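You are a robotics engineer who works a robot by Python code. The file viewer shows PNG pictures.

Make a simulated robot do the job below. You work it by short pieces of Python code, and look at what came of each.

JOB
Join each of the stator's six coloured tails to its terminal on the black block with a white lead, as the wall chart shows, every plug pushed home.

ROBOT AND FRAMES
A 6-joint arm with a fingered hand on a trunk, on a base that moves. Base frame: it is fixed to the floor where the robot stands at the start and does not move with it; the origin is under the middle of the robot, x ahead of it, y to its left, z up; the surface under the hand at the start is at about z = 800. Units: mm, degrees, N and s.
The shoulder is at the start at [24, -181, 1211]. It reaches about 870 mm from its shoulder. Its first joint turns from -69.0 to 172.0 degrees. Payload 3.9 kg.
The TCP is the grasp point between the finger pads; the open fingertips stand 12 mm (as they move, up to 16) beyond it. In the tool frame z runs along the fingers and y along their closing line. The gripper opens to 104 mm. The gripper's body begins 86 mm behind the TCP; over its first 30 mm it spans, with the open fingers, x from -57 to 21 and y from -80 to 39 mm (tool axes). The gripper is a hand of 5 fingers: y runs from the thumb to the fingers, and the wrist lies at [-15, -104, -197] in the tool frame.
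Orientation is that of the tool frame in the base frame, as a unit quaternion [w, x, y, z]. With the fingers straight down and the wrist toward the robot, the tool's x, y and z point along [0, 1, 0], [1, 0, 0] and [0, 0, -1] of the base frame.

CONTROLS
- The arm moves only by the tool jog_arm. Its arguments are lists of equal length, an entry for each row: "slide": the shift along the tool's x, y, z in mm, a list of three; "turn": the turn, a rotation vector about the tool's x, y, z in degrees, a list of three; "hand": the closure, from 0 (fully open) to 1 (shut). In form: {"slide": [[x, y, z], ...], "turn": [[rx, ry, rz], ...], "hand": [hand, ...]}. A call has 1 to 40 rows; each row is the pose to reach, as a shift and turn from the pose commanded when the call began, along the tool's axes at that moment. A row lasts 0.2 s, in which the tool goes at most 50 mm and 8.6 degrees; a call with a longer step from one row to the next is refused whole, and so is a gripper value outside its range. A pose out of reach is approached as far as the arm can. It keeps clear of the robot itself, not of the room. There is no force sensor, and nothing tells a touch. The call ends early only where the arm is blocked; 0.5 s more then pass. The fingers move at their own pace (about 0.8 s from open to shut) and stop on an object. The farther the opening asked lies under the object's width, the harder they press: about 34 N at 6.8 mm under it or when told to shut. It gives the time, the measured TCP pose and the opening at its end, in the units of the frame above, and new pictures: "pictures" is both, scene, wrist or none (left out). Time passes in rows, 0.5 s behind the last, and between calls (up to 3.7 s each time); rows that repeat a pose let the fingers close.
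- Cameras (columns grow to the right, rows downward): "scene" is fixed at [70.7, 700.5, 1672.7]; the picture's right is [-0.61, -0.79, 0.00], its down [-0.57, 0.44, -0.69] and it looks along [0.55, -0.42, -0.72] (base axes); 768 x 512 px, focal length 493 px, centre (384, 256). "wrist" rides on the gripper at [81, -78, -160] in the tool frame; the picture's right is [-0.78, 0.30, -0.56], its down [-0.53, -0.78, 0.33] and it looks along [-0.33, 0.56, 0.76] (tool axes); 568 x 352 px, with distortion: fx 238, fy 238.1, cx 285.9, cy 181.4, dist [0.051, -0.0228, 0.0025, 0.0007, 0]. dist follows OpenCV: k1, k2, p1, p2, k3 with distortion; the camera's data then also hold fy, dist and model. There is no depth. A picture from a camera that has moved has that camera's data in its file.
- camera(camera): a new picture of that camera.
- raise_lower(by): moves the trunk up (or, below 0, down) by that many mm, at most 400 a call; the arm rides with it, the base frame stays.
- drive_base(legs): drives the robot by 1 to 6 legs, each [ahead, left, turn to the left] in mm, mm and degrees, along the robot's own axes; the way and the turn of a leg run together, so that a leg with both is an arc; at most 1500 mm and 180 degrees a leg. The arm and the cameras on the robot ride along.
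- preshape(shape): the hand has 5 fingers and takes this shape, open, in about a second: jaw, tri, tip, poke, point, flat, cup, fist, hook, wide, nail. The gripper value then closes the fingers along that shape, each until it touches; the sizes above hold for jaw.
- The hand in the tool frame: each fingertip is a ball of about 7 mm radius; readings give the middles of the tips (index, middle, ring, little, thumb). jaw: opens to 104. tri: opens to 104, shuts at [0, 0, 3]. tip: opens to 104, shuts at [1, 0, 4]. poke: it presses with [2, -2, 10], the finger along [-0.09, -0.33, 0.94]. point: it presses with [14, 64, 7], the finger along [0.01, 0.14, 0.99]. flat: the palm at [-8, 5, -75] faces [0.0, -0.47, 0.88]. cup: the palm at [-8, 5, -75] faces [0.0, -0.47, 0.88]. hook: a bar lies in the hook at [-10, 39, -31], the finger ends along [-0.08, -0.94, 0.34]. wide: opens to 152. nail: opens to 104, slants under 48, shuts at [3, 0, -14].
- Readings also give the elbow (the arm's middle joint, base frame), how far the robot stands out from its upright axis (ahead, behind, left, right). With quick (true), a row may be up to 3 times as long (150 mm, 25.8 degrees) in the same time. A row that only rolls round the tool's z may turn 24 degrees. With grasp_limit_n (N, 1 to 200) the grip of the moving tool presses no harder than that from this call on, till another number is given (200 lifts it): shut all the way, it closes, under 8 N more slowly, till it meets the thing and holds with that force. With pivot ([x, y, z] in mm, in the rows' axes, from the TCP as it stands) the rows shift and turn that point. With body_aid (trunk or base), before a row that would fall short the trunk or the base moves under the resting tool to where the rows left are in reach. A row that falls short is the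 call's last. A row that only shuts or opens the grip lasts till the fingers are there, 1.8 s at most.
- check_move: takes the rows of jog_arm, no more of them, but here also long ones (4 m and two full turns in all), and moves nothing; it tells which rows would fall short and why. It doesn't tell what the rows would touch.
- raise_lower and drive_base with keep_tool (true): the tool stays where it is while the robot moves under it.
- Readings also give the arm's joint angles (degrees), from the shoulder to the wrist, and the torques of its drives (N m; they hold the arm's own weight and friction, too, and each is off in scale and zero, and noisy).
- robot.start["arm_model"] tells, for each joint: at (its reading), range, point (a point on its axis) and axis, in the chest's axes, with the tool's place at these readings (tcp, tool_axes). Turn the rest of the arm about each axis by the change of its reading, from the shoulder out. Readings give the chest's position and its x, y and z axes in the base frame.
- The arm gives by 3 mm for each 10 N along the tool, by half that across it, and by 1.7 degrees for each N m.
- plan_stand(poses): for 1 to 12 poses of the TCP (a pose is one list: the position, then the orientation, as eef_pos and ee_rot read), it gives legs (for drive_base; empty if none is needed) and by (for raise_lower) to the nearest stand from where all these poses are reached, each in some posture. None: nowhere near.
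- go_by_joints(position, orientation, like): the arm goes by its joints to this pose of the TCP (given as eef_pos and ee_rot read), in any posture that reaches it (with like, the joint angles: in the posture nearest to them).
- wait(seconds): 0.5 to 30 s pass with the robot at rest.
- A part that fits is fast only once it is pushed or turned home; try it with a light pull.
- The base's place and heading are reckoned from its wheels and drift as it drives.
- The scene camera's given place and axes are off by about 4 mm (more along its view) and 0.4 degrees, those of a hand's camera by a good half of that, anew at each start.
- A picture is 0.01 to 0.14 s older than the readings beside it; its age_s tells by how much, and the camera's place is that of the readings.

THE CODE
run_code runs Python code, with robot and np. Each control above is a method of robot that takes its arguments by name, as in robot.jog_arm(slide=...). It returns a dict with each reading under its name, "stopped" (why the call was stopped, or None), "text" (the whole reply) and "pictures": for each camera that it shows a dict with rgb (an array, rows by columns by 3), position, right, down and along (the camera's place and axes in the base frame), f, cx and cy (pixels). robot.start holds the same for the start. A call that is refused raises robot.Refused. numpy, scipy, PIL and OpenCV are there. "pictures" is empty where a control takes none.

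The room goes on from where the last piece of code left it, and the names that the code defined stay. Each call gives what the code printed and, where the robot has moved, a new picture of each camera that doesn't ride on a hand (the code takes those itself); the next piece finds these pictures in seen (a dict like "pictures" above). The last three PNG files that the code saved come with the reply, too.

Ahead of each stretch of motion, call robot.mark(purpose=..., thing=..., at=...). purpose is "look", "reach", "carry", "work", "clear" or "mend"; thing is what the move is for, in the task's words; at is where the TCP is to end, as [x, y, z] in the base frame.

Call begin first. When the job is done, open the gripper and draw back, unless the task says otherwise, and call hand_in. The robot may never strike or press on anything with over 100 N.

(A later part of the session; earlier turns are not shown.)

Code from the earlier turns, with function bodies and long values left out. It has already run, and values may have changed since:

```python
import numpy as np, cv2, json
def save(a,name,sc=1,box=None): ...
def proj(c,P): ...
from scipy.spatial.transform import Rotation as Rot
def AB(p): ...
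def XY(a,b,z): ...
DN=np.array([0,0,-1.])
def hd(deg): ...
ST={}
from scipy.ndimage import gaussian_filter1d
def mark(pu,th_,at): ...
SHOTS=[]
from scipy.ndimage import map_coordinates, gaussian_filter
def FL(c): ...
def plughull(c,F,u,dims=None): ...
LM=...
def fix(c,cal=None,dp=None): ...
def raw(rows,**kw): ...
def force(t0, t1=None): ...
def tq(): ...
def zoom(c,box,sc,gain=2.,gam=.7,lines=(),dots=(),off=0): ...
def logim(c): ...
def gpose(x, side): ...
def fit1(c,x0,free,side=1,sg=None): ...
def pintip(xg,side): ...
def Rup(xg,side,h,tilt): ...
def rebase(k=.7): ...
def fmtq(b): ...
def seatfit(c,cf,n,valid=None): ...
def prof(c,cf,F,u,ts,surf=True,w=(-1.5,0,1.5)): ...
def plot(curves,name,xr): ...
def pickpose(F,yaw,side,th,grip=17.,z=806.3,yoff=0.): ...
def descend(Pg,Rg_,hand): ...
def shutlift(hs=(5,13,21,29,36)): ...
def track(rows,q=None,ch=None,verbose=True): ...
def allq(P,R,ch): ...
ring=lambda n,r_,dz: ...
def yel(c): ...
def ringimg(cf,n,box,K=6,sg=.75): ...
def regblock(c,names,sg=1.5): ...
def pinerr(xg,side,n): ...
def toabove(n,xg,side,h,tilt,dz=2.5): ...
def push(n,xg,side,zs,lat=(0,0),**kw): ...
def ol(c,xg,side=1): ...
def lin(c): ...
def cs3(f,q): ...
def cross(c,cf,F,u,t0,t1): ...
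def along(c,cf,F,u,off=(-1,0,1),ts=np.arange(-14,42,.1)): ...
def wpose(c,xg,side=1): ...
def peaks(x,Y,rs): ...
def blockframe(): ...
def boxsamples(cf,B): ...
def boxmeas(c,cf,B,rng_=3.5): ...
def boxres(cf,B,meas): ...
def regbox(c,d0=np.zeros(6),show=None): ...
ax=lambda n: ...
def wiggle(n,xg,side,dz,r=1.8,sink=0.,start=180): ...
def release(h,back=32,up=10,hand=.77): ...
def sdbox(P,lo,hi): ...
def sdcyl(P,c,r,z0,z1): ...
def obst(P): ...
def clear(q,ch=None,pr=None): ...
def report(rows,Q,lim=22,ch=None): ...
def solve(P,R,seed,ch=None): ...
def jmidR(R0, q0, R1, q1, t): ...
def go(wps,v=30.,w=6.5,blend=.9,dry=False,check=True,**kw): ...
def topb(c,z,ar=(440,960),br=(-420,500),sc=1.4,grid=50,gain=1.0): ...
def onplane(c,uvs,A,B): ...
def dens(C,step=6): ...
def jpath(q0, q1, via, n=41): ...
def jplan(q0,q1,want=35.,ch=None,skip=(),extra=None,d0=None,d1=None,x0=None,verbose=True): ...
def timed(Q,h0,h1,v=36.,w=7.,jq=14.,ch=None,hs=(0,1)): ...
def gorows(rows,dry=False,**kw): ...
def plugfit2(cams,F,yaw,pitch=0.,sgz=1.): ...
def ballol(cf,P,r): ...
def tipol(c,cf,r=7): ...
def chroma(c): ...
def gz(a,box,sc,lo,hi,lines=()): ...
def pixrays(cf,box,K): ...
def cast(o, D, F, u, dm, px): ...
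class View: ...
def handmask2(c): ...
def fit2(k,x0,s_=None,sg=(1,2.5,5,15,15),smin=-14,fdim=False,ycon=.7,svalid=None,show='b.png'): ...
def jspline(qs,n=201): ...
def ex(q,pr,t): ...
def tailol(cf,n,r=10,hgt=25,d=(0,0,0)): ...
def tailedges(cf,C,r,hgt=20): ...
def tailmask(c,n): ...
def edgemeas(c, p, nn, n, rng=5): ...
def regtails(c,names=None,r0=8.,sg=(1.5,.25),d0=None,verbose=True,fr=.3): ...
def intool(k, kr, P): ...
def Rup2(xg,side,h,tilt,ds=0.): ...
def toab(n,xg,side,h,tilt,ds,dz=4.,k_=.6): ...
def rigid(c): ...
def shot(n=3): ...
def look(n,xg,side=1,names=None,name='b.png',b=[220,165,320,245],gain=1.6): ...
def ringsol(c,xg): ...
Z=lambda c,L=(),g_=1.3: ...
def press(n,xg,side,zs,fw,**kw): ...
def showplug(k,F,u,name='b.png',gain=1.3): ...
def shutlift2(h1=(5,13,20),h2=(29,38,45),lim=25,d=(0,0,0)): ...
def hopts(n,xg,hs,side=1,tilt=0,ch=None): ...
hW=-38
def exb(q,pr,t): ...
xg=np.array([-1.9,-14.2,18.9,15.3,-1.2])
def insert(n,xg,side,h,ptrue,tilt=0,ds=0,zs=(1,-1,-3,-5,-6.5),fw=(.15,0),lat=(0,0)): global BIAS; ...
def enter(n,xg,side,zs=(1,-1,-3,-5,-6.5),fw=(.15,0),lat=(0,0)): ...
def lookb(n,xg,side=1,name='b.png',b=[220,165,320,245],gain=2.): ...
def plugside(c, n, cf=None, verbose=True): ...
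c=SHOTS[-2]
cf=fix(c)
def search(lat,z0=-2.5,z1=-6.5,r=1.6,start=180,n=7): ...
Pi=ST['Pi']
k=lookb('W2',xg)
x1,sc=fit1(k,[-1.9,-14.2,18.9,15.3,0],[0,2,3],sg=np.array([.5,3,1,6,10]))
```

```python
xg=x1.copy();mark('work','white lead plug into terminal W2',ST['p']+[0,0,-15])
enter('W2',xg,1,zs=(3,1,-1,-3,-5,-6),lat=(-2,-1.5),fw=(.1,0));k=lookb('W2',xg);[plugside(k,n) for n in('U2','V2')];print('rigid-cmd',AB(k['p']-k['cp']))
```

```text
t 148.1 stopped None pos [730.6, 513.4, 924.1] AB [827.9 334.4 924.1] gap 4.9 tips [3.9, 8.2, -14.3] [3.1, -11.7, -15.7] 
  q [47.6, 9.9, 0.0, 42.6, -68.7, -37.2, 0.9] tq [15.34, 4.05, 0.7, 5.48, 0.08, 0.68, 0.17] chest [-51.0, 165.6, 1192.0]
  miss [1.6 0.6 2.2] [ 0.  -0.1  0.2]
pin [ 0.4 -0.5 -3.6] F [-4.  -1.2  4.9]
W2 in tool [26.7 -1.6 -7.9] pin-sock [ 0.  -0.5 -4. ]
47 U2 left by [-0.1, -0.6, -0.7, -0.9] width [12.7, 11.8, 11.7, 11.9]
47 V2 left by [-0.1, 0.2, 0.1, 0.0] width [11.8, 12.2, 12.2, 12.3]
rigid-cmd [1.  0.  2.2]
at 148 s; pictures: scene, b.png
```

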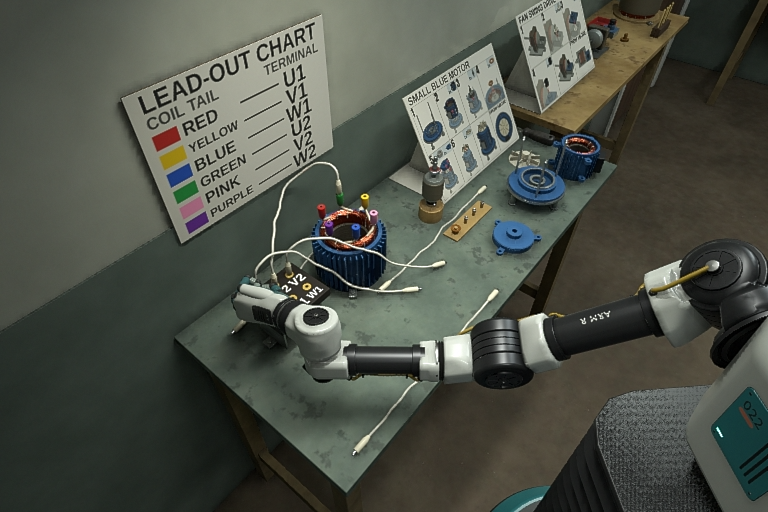

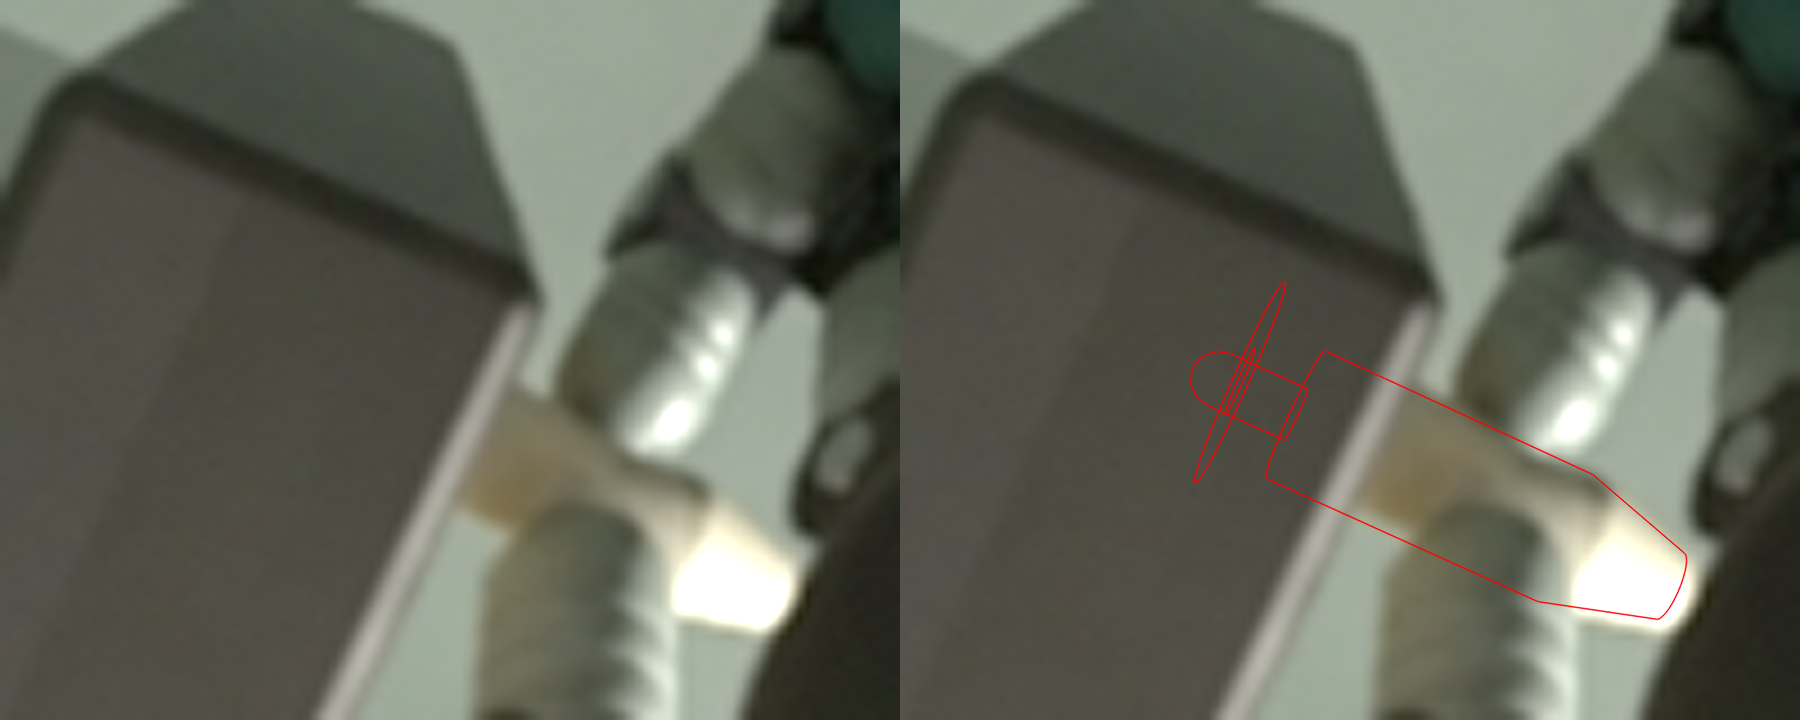

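```python
def drive(n,dz,r=1.3,fw=(.1,0),n_=7,start=0):
    p1=ST['cp'].copy();rows=[]
    for i in range(1,n_+2):
        t=min(1,i/n_);a=np.radians(start+75*i);rr=r*min(1,i/2)*(i<=n_-0);rows.append((p1+XY(rr*np.cos(a)+fw[0]*dz*t,rr*np.sin(a)+fw[1]*dz*t,-dz*t),None,1.))
    raw(rows);print('pin',AB(ST['p']-ST['tg']),'F',force(ST['t0']))
drive('W2',12.5);k=lookb('W2',xg)
```

```text
t 150.1 stopped None pos [731.2, 514.7, 921.0] AB [828.8 335.6 921. ] gap 4.7 tips [3.9, 8.2, -14.3] [-0.2, -11.7, -16.0] 
  q [48.7, 10.1, 0.0, 39.4, -71.4, -36.2, 4.3] tq [8.38, 2.26, 0.51, 0.92, 1.63, 0.57, 0.47] chest [-52.8, 163.3, 1192.5]
  miss [ 1.   1.6 11.6] [ 0.2 -0.2  0.2]
pin [ 1.2  0.7 -6.7] F [-4.4 -1.1 14.9]
W2 in tool [23.1 -3.3 -9.5] pin-sock [ 1.6  0.4 -7.9]
at 150 s; pictures: scene, b.png
```

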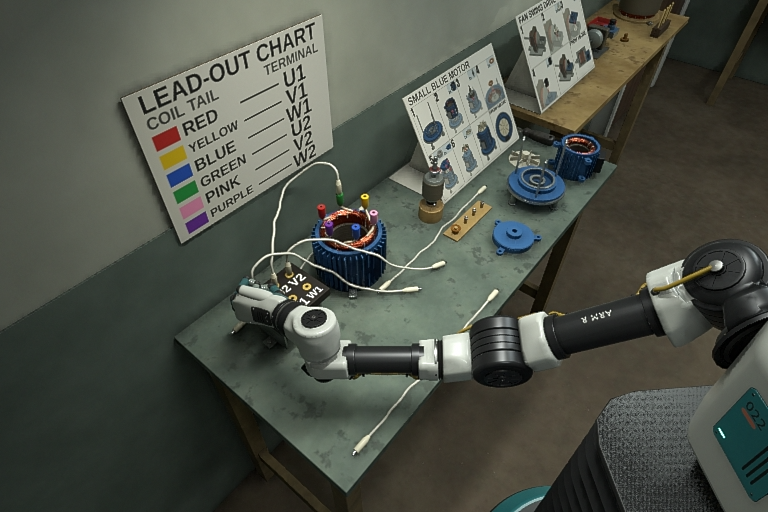

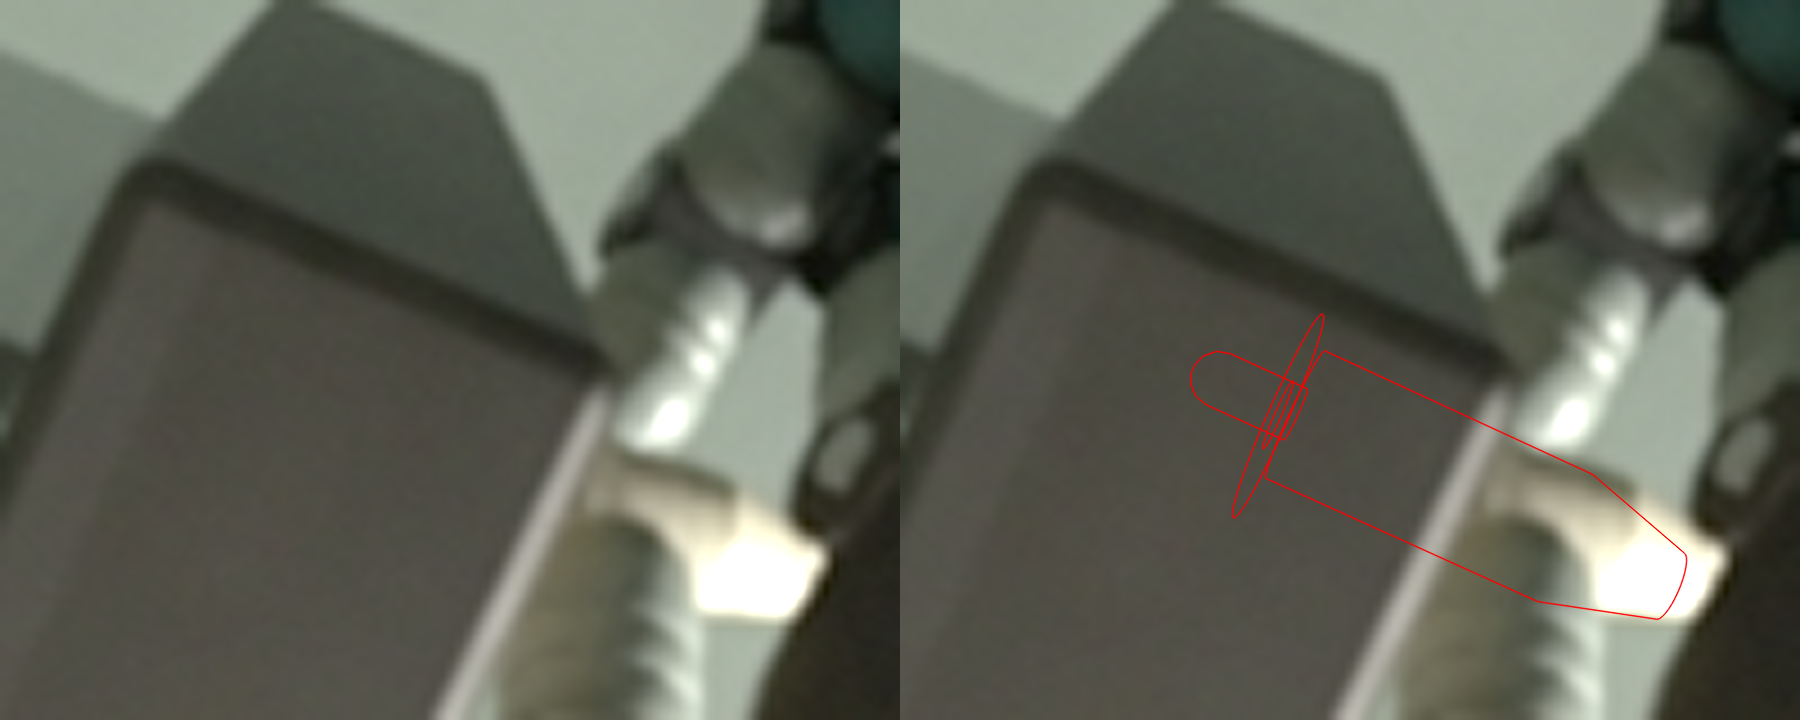

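```python
def wig(lat,r=2.,sink=2.,start=-90,n_=6):
    p1=ST['cp']+XY(lat[0],lat[1],0);rows=[]
    for i in range(n_):a=np.radians(start-60*i);rows.append((p1+XY(r*np.cos(a),r*np.sin(a),-sink*(i+1)/n_),None,1.))
    rows.append((p1-[0,0,sink],None,1.));raw(rows);print('pin',AB(ST['p']-ST['tg']),'F',force(ST['t0']))
wig((-.6,-1.2));k=lookb('W2',xg);print('rigid-cmd',AB(k['p']-k['cp']))
```

```text
t 151.9 stopped None pos [731.0, 514.6, 918.2] AB [828.6 335.5 918.2] gap 4.8 tips [3.9, 8.2, -14.3] [-0.4, -10.9, -15.9] 
  q [48.2, 10.2, 0.0, 39.9, -71.3, -36.1, 4.4] tq [7.06, 3.2, 0.76, 0.93, 1.63, -0.54, 0.27] chest [-53.8, 164.4, 1192.6]
  miss [ 1.1  2.8 10.8] [ 0.3 -0.2  0.2]
pin [ 1.   0.6 -9.5] F [ 1.2  3.2 14. ]
W2 in tool [20.5 -3.  -9.6] pin-sock [  1.    0.7 -10.4]
rigid-cmd [ 1.3  2.3 10.3]
at 152 s; pictures: scene, b.png
```

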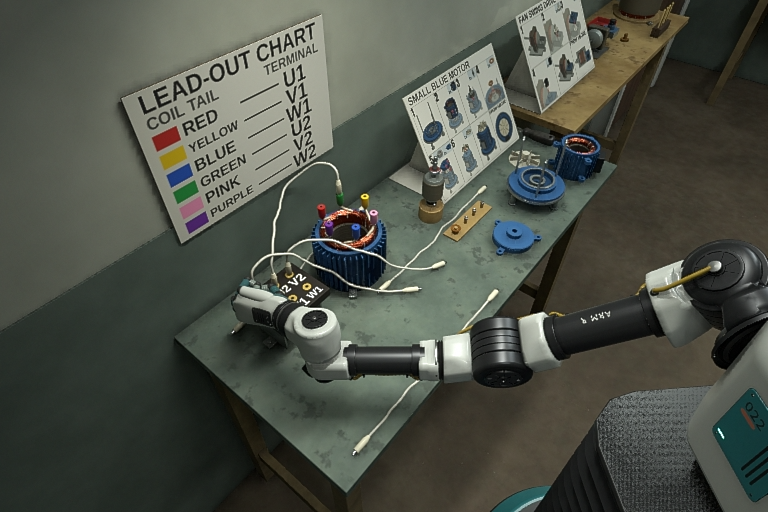

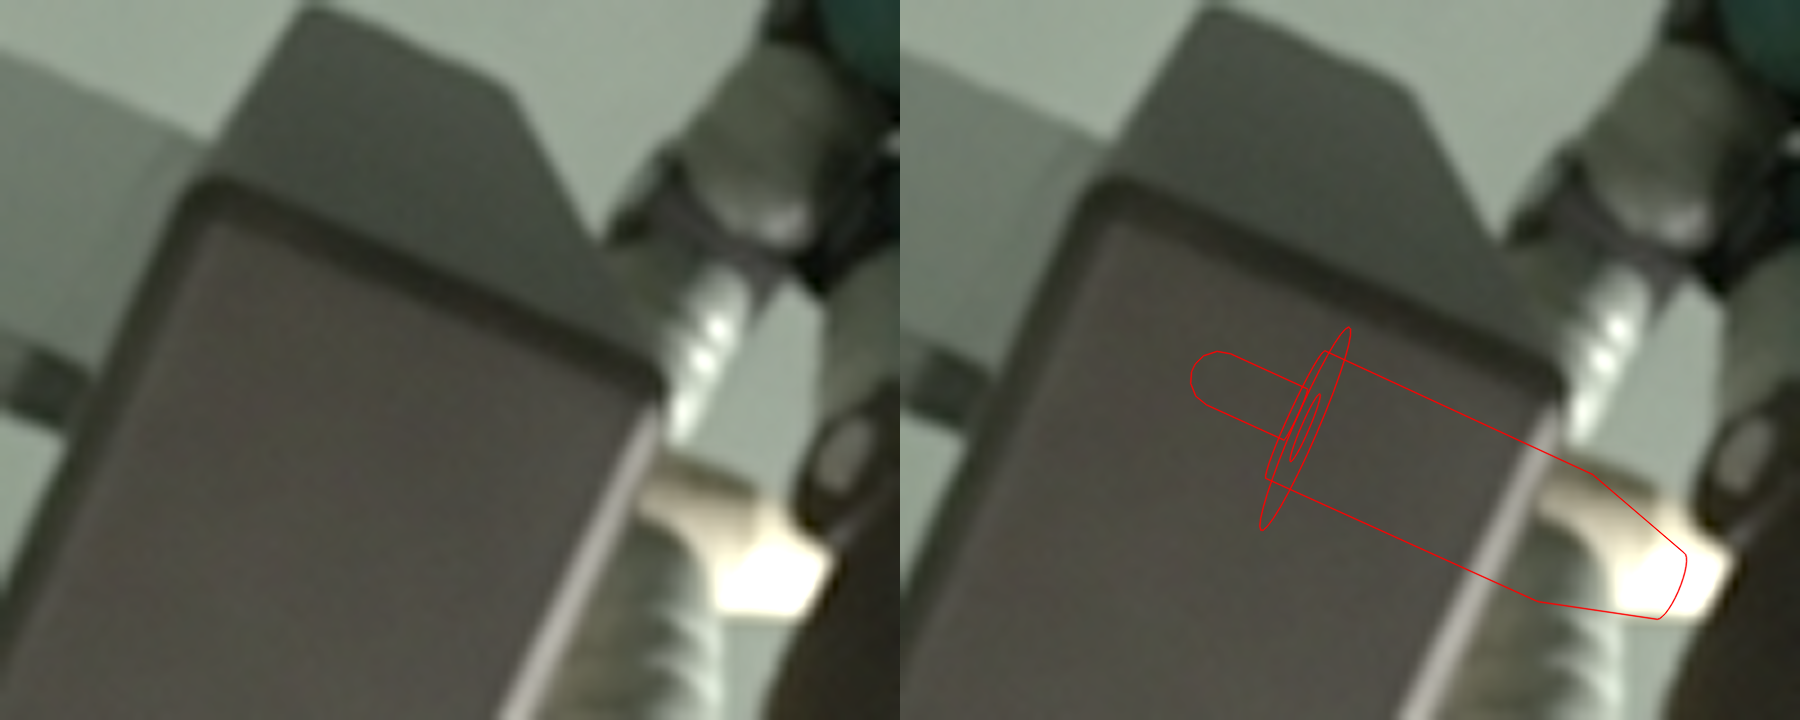

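```python
p1=ST['cp'].copy()
raw([(p1+XY(a,b_,z),None,1.) for a,b_,z in((0,-.7,1),(-.5,-1.6,.5),(-2.5,-1.8,0),(-.5,-1.8,0),(1.5,-1.8,-.5),(-.5,-1.8,-1))],grasp_limit_n=40);print('pin',AB(ST['p']-ST['tg']),'F',force(ST['t0']))
k=lookb('W2',xg);print('rigid-cmd',AB(k['p']-k['cp']))
```

```text
t 153.3 stopped None pos [730.4, 513.7, 917.9] AB [827.8 334.8 917.9] gap 4.0 tips [4.8, 8.4, -12.7] [-0.4, -10.9, -15.9] 
  q [48.0, 10.3, 0.0, 40.2, -71.3, -36.0, 4.6] tq [5.7, 3.81, 0.93, -0.21, 1.83, -0.57, 0.35] chest [-53.0, 164.3, 1193.6]
  miss [ 0.6  3.8 11.5] [ 0.5 -0.4  0.3]
pin [ 0.2 -0.1 -9.8] F [-0.8  3.6 16.1]
W2 in tool [20.5 -2.6 -9.6] pin-sock [  0.8   0.3 -10.4]
rigid-cmd [ 1.4  3.7 11.3]
at 153 s; pictures: scene, b.png
```

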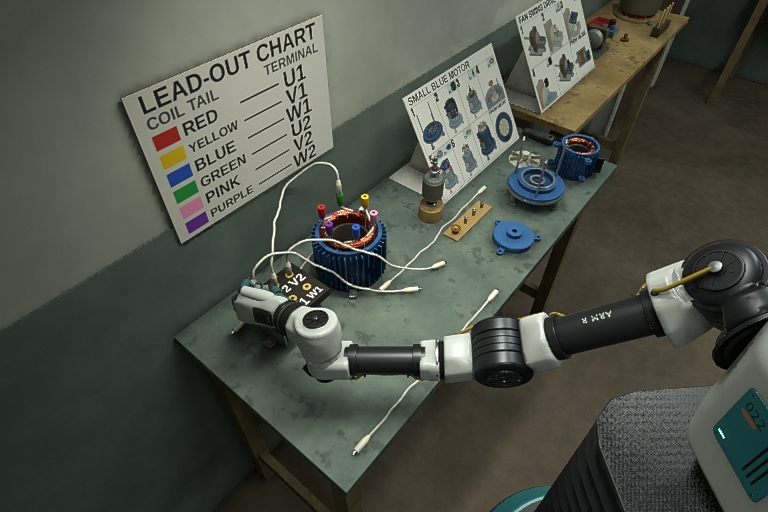

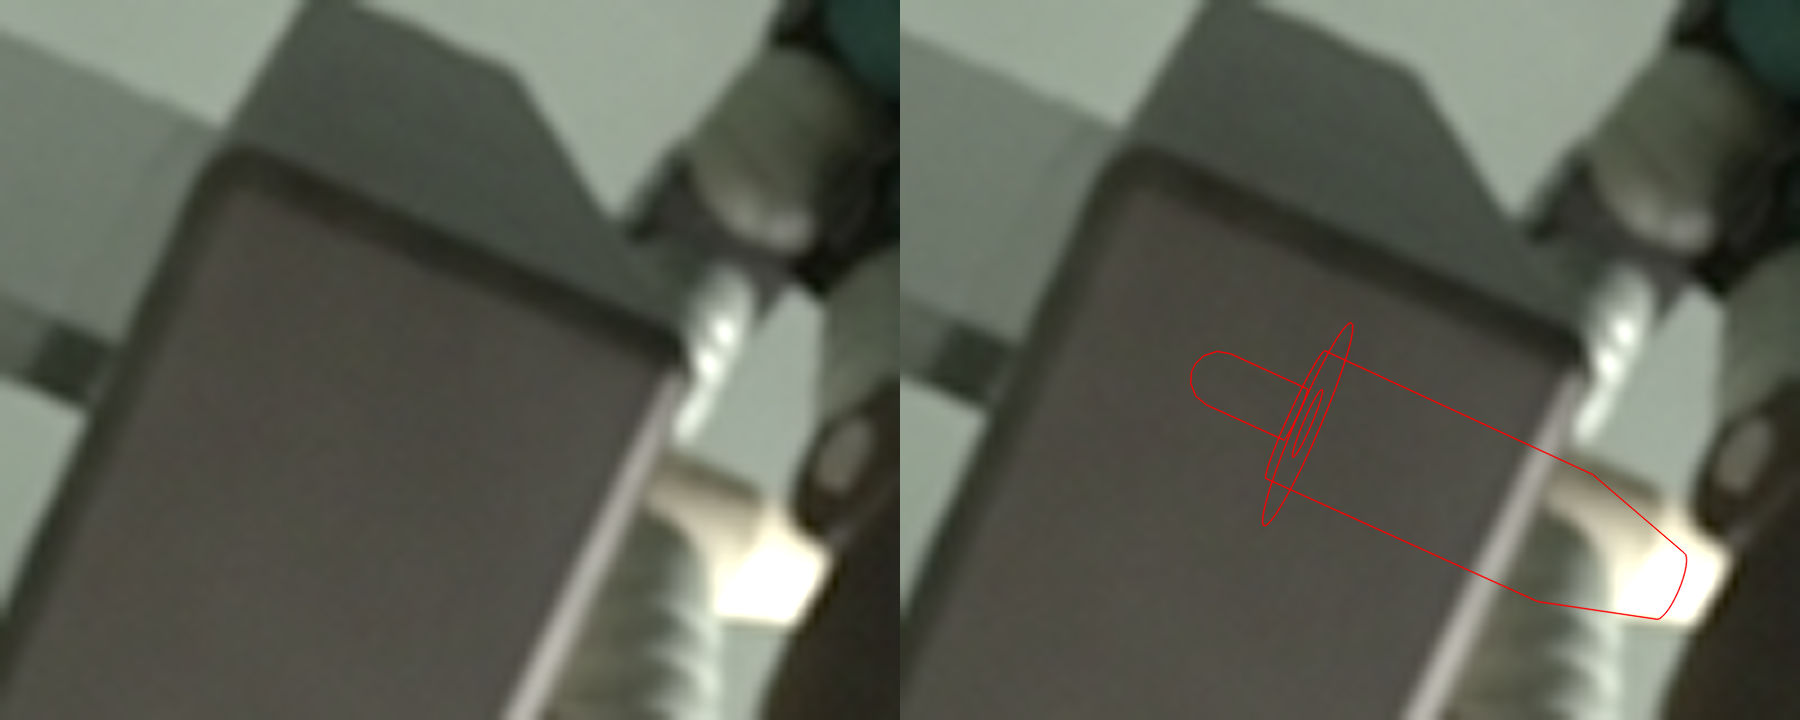

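```python
mark('mend','white lead plug into terminal W2',ST['p']+[0,0,5])
p0_=ST['cp'].copy();p1=k['p']+XY(-.8,-.6,.5)
raw([(p0_+(p1-p0_)*.4,None,1.),(p0_+(p1-p0_)*.8,None,1.),(p1,None,1.),(p1,None,.83),(p1+[0,0,3],None,.83),(p1+[0,0,5.5],None,.83)])
k=lookb('W2',xg);print('rigid-cmd',AB(k['p']-k['cp']));cf=fix(k)
save(np.hstack([zoom(k,[240,190,330,340],7,gain=1.6),zoom(k,[240,190,330,340],7,gain=1.6,lines=[plughull(cf,LM[n]+[0,0,.9],DN) for n in('W2','U2','V2')])]),'a.png')
```

```text
t 155.6 stopped None pos [730.1, 513.2, 924.2] AB [827.4 334.4 924.2] gap 17.3 tips [2.6, 15.9, -13.0] [2.1, -15.6, -15.4] 
  q [47.9, 10.0, 0.0, 42.5, -68.2, -37.3, 0.3] tq [17.23, 5.33, 0.69, 6.88, -0.77, 0.44, 0.08] chest [-50.2, 165.2, 1193.6]
  miss [0.4 0.1 0.5] [-0.2  0.   0.1]
W2 in tool [26.6 -2.2 -8.1] pin-sock [ 0.5 -0.2 -4.2]
rigid-cmd [0.8 0.2 0.2]
at 156 s; pictures: scene, b.png, a.png
```

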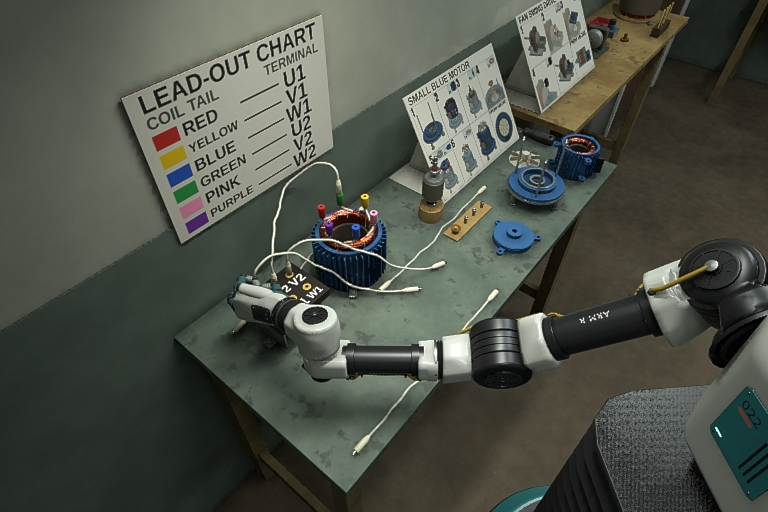

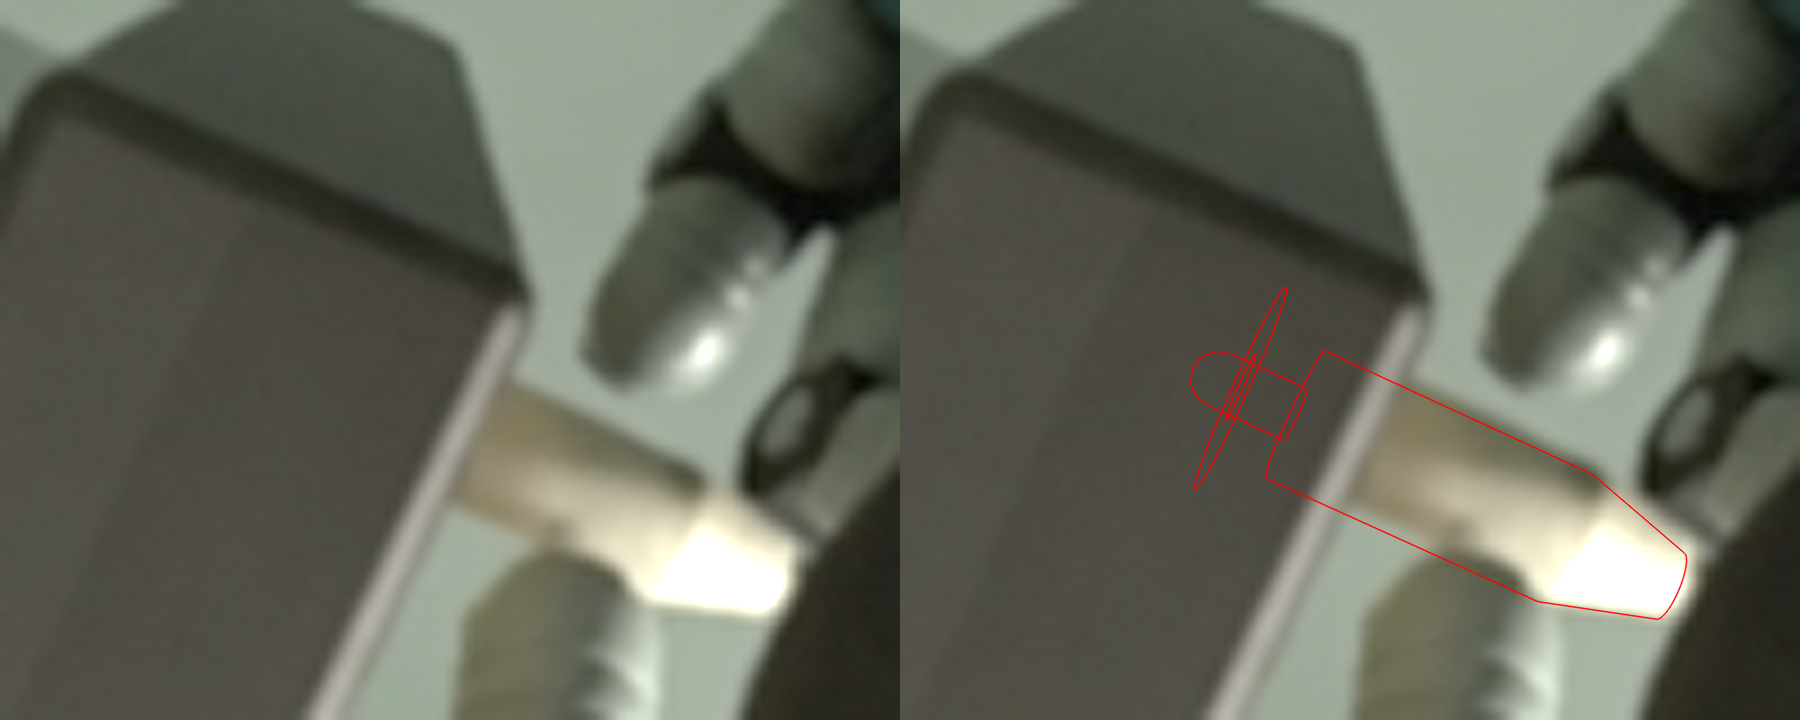

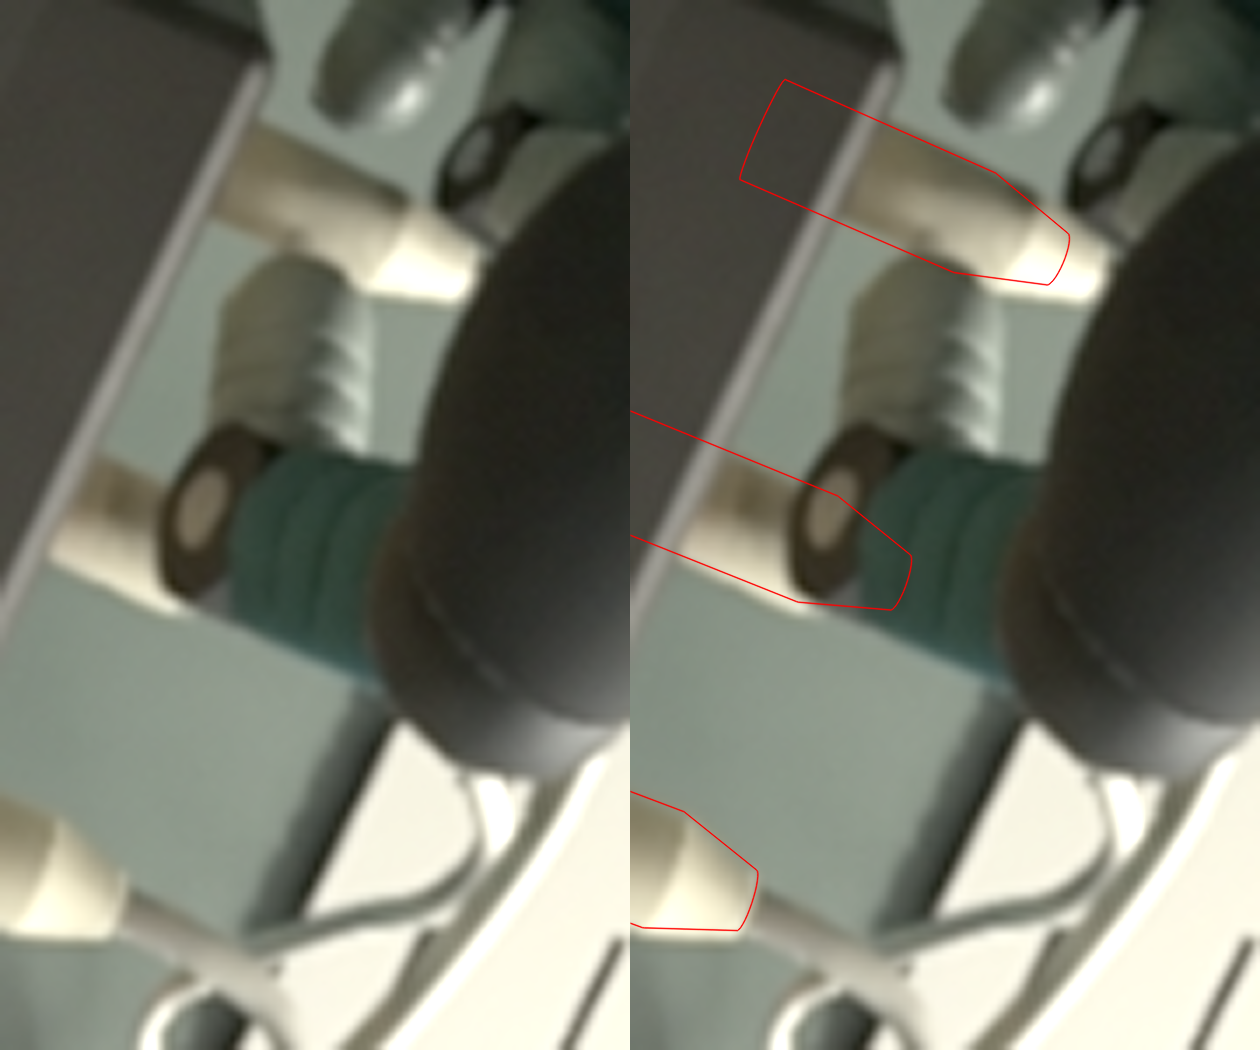

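```python
mark('work','white lead plug into terminal W2',ST['p']+[0,0,-7])
def rolled(p,R,h,roll,pitch=0.,side=1):
    # turn the hand about the pinch: roll>0 takes the plug's tail to the right, pitch>0 takes it forward
    G=p+R@np.array([3,-2,-14.]);M=Rot.from_rotvec(np.radians(roll)*hd(h)+np.radians(pitch)*hd(h+90)).as_matrix();return G+M@(p-G),M@R
p1=ST['cp']+XY(-.3,0,0);R1=ST['cR'].copy()
raw([(p1,R1,1.)],grasp_limit_n=40);ST['t0']=tq();kk=shot(3);print(ST['r']['fingertips'])
rows=[]
for z,ro in((2,.3),(4.5,1),(7,1.7),(9.5,2.4),(12,3),(14,3.5)):p,R=rolled(p1+[0,0,-z],R1,hW,ro);rows.append((p,R,1.))
raw(rows);print('pin',AB(ST['p']-ST['tg']),'F',force(ST['t0']))
k=lookb('W2',xg);print('rigid-cmd',AB(k['p']-k['cp']));cf=fix(k)
def seatpic(k,names,box=[240,190,330,340],sc=7,name='a.png',gain=1.6,cf=None):
    cf=cf or fix(k);save(np.hstack([zoom(k,box,sc,gain=gain),zoom(k,box,sc,gain=gain,lines=[plughull(cf,LM[n]+[0,0,.9],DN) for n in names])]),name)
seatpic(k,('W2','U2','V2'))
```

```text
t 157.0 stopped None pos [729.6, 513.2, 923.1] AB [826.9 334.5 923.1] gap 5.9 tips [3.7, 7.4, -13.8] [1.7, -11.4, -16.2] 
  q [47.7, 9.9, 0.0, 42.8, -68.2, -37.4, 0.2] tq [17.06, 4.29, 0.56, 7.42, -0.65, 0.45, -0.03] chest [-50.2, 165.2, 1193.6]
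  miss [ 0.2  0.2 -0.6] [-0.2  0.   0.1]
[[3.7, 7.4, -13.8], [-8.1, -3.5, -52.5], [-25.5, -6.0, -61.0], [-36.3, -7.9, -67.2], [1.7, -11.4, -16.2]]
t 158.6 stopped None pos [730.1, 514.2, 920.6] AB [827.6 335.3 920.6] gap 5.6 tips [3.6, 8.5, -14.0] [-1.2, -10.2, -17.1] 
  q [47.4, 10.6, 0.0, 40.1, -75.7, -35.2, 11.4] tq [6.68, 2.53, 0.8, 0.2, 1.68, -0.05, 0.34] chest [-51.9, 163.3, 1192.7]
  miss [ 0.7  1.2 10.8] [ 0.3 -0.5  0.1]
pin [ 0.   0.4 -7.1] F [-0.2  2.1 14.9]
W2 in tool [22.3 -4.3 -7.8] pin-sock [ 1.1  2.8 -8. ]
rigid-cmd [ 0.3  1.7 10.4]
at 159 s; pictures: scene, b.png, a.png
```

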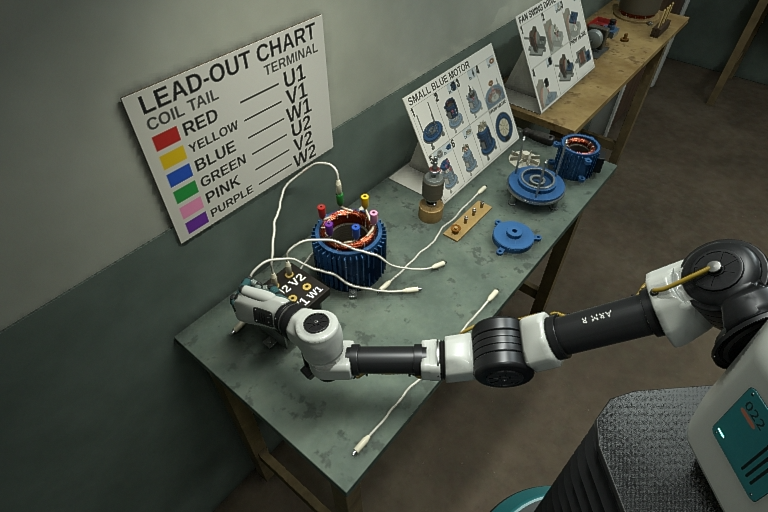

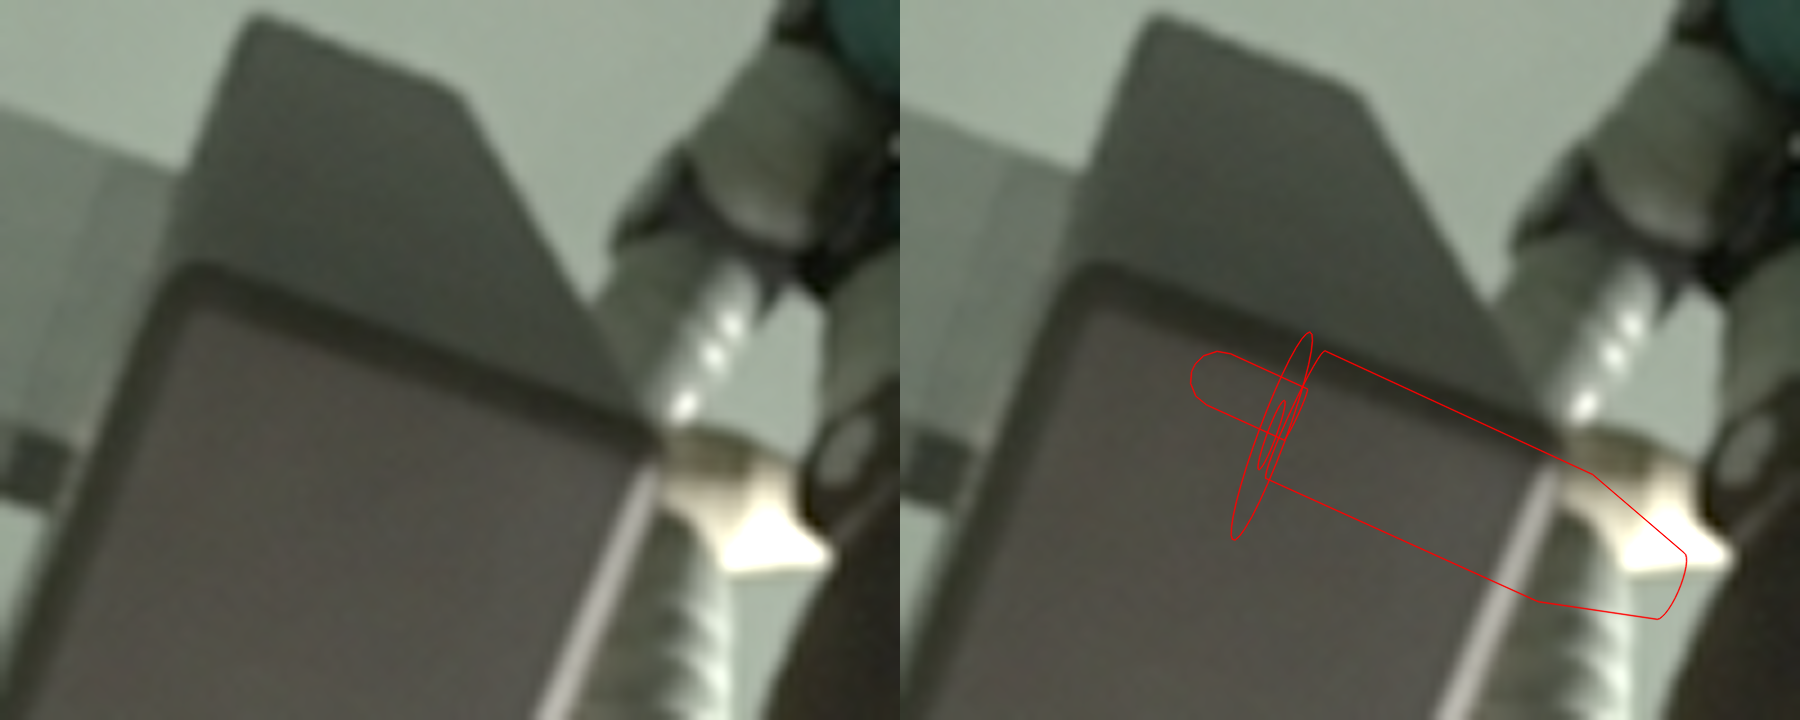

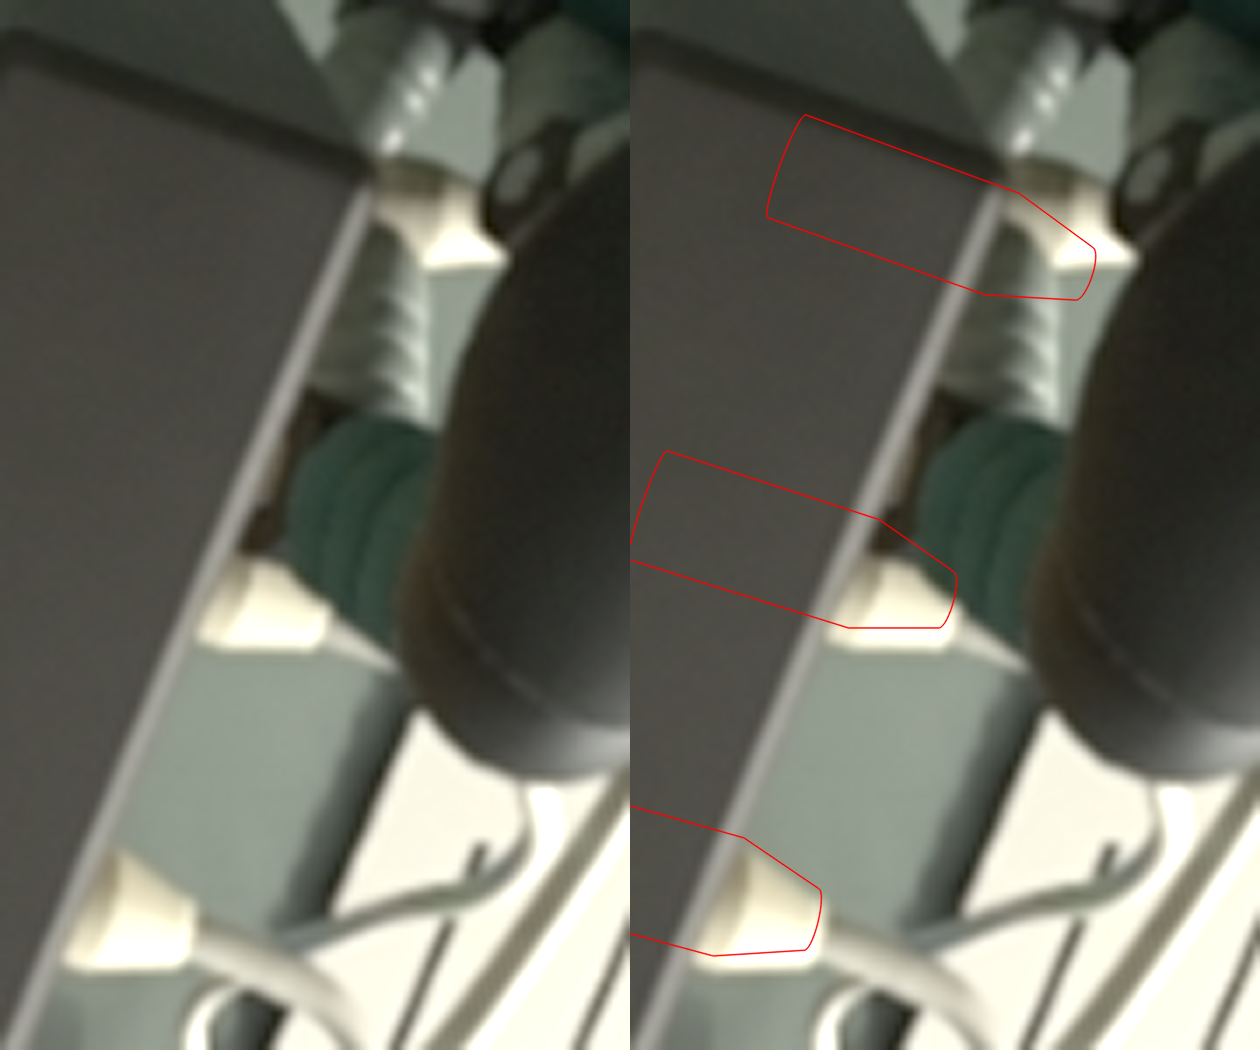

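```python
p1=ST['cp'].copy()
raw([(p1+XY(2.4*t,-4.2*t,0),None,1.) for t in(.25,.5,.75,1.)]);print('pin',AB(ST['p']-ST['tg']),'F',force(ST['t0']))
k=lookb('W2',xg);print('rigid-cmd',AB(k['p']-k['cp']));seatpic(k,('W2','U2','V2'))
```

```text
t 159.9 stopped None pos [732.5, 511.4, 918.4] AB [829.3 332.1 918.4] gap 5.7 tips [3.6, 8.5, -14.0] [-1.2, -10.2, -17.1] 
  q [47.4, 11.0, 0.0, 40.0, -75.3, -34.7, 11.4] tq [6.62, 4.6, 0.66, 0.54, 1.84, -0.66, 0.16] chest [-53.4, 163.7, 1192.6]
  miss [-0.2  1.9  8.6] [ 0.5 -0.5  0.3]
pin [ 1.7 -2.8 -9.3] F [-1.3  4.9 14.5]
W2 in tool [ 22.5  -3.2 -12.2] pin-sock [ 3.9 -0.6 -9.1]
rigid-cmd [0.7 2.4 9.3]
at 160 s; pictures: scene, b.png, a.png
```

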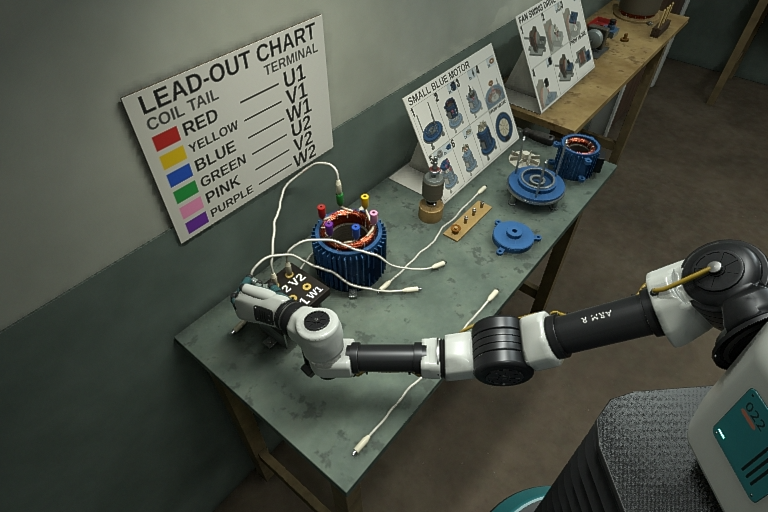

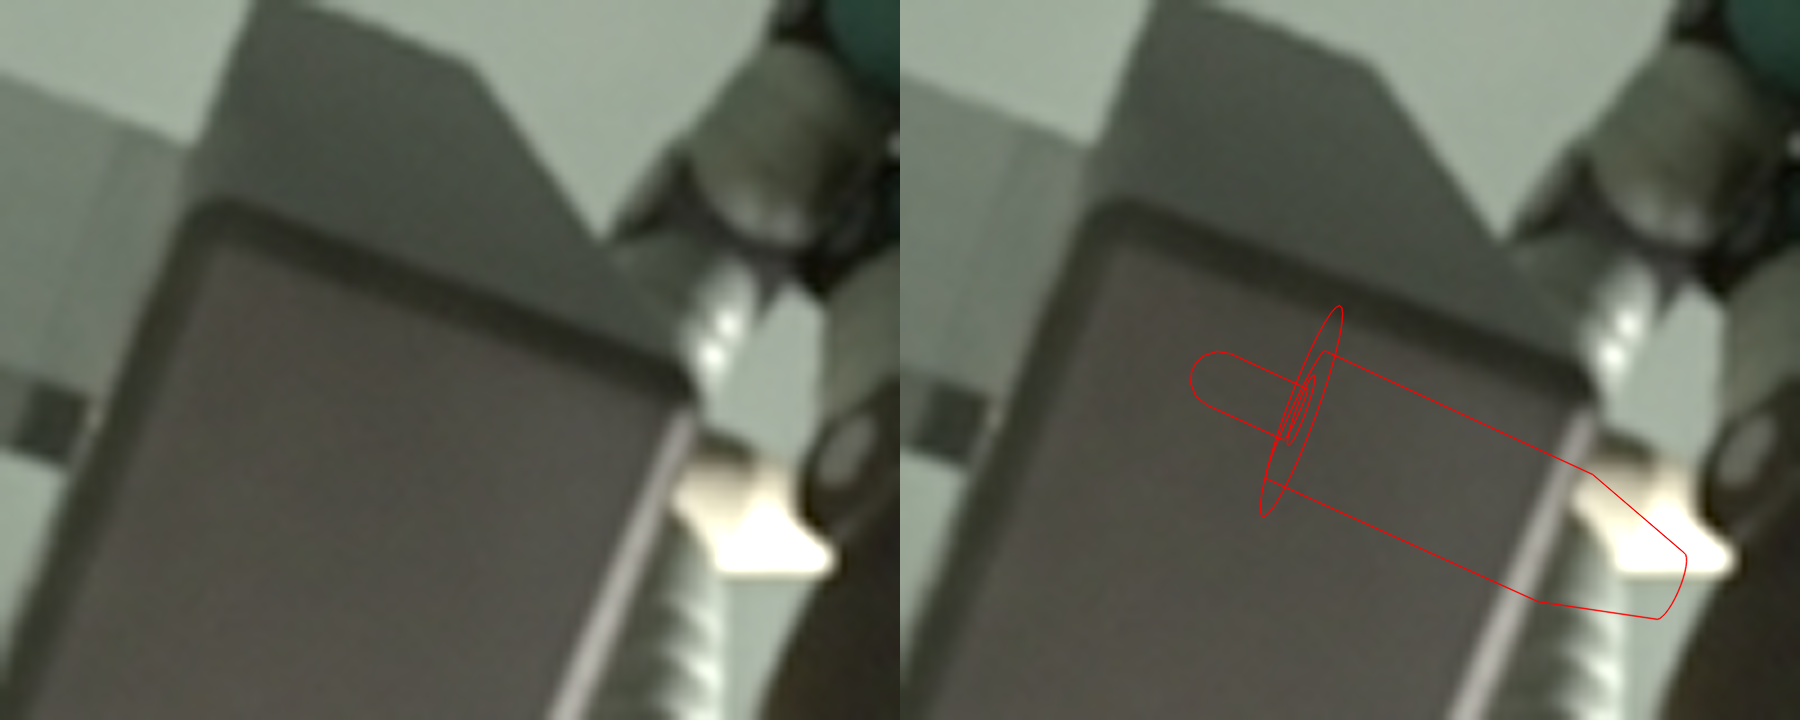

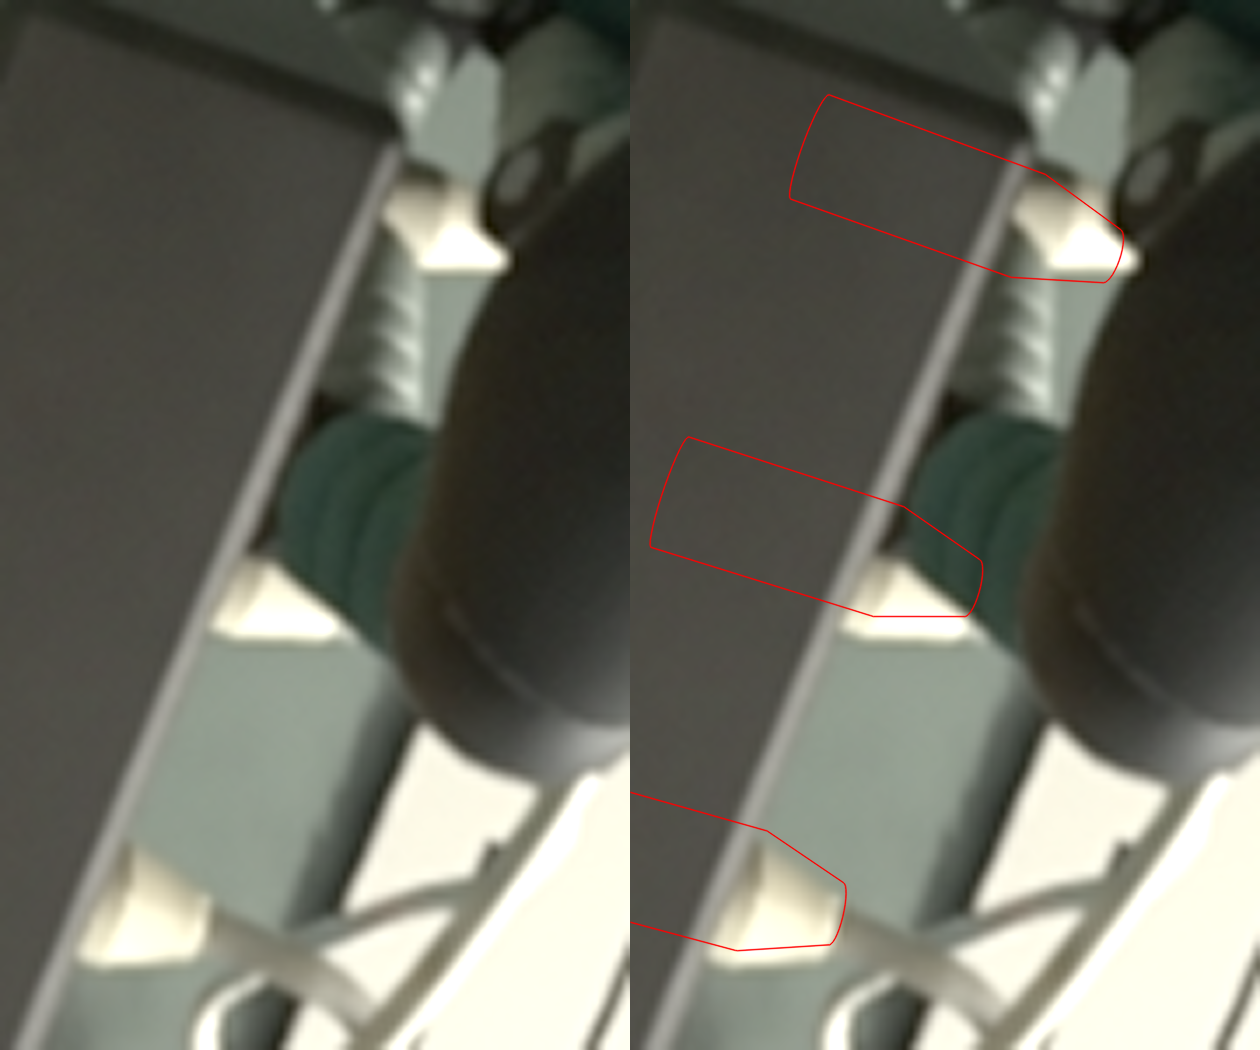

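```python
p1=ST['cp'].copy()
raw([(p1+XY(2.2*t,-1.5*t,-2*t),None,1.) for t in(.33,.66,1.)]);print('pin',AB(ST['p']-ST['tg']),'F',force(ST['t0']))
k=lookb('W2',xg,name='t.png');print('rigid-cmd',AB(k['p']-k['cp']));seatpic(k,('W2','U2','V2'))
```

```text
t 161.0 stopped None pos [734.8, 512.1, 919.2] AB [831.7 332.2 919.2] gap 6.4 tips [4.2, 8.7, -15.3] [-0.6, -9.7, -17.9] 
  q [47.7, 11.3, 0.0, 39.2, -75.8, -34.3, 12.2] tq [6.16, 5.36, 0.5, -0.23, 1.7, -0.45, 0.25] chest [-53.9, 164.5, 1192.9]
  miss [-0.4  3.6 11.4] [ 0.5 -0.5  0.3]
pin [ 4.1 -2.7 -8.5] F [-3.9  4.7 15.4]
W2 in tool [ 22.8  -3.7 -14. ] pin-sock [ 5.6 -1.4 -9.2]
rigid-cmd [ 0.3  3.2 11.2]
at 161 s; pictures: scene, t.png, a.png
```

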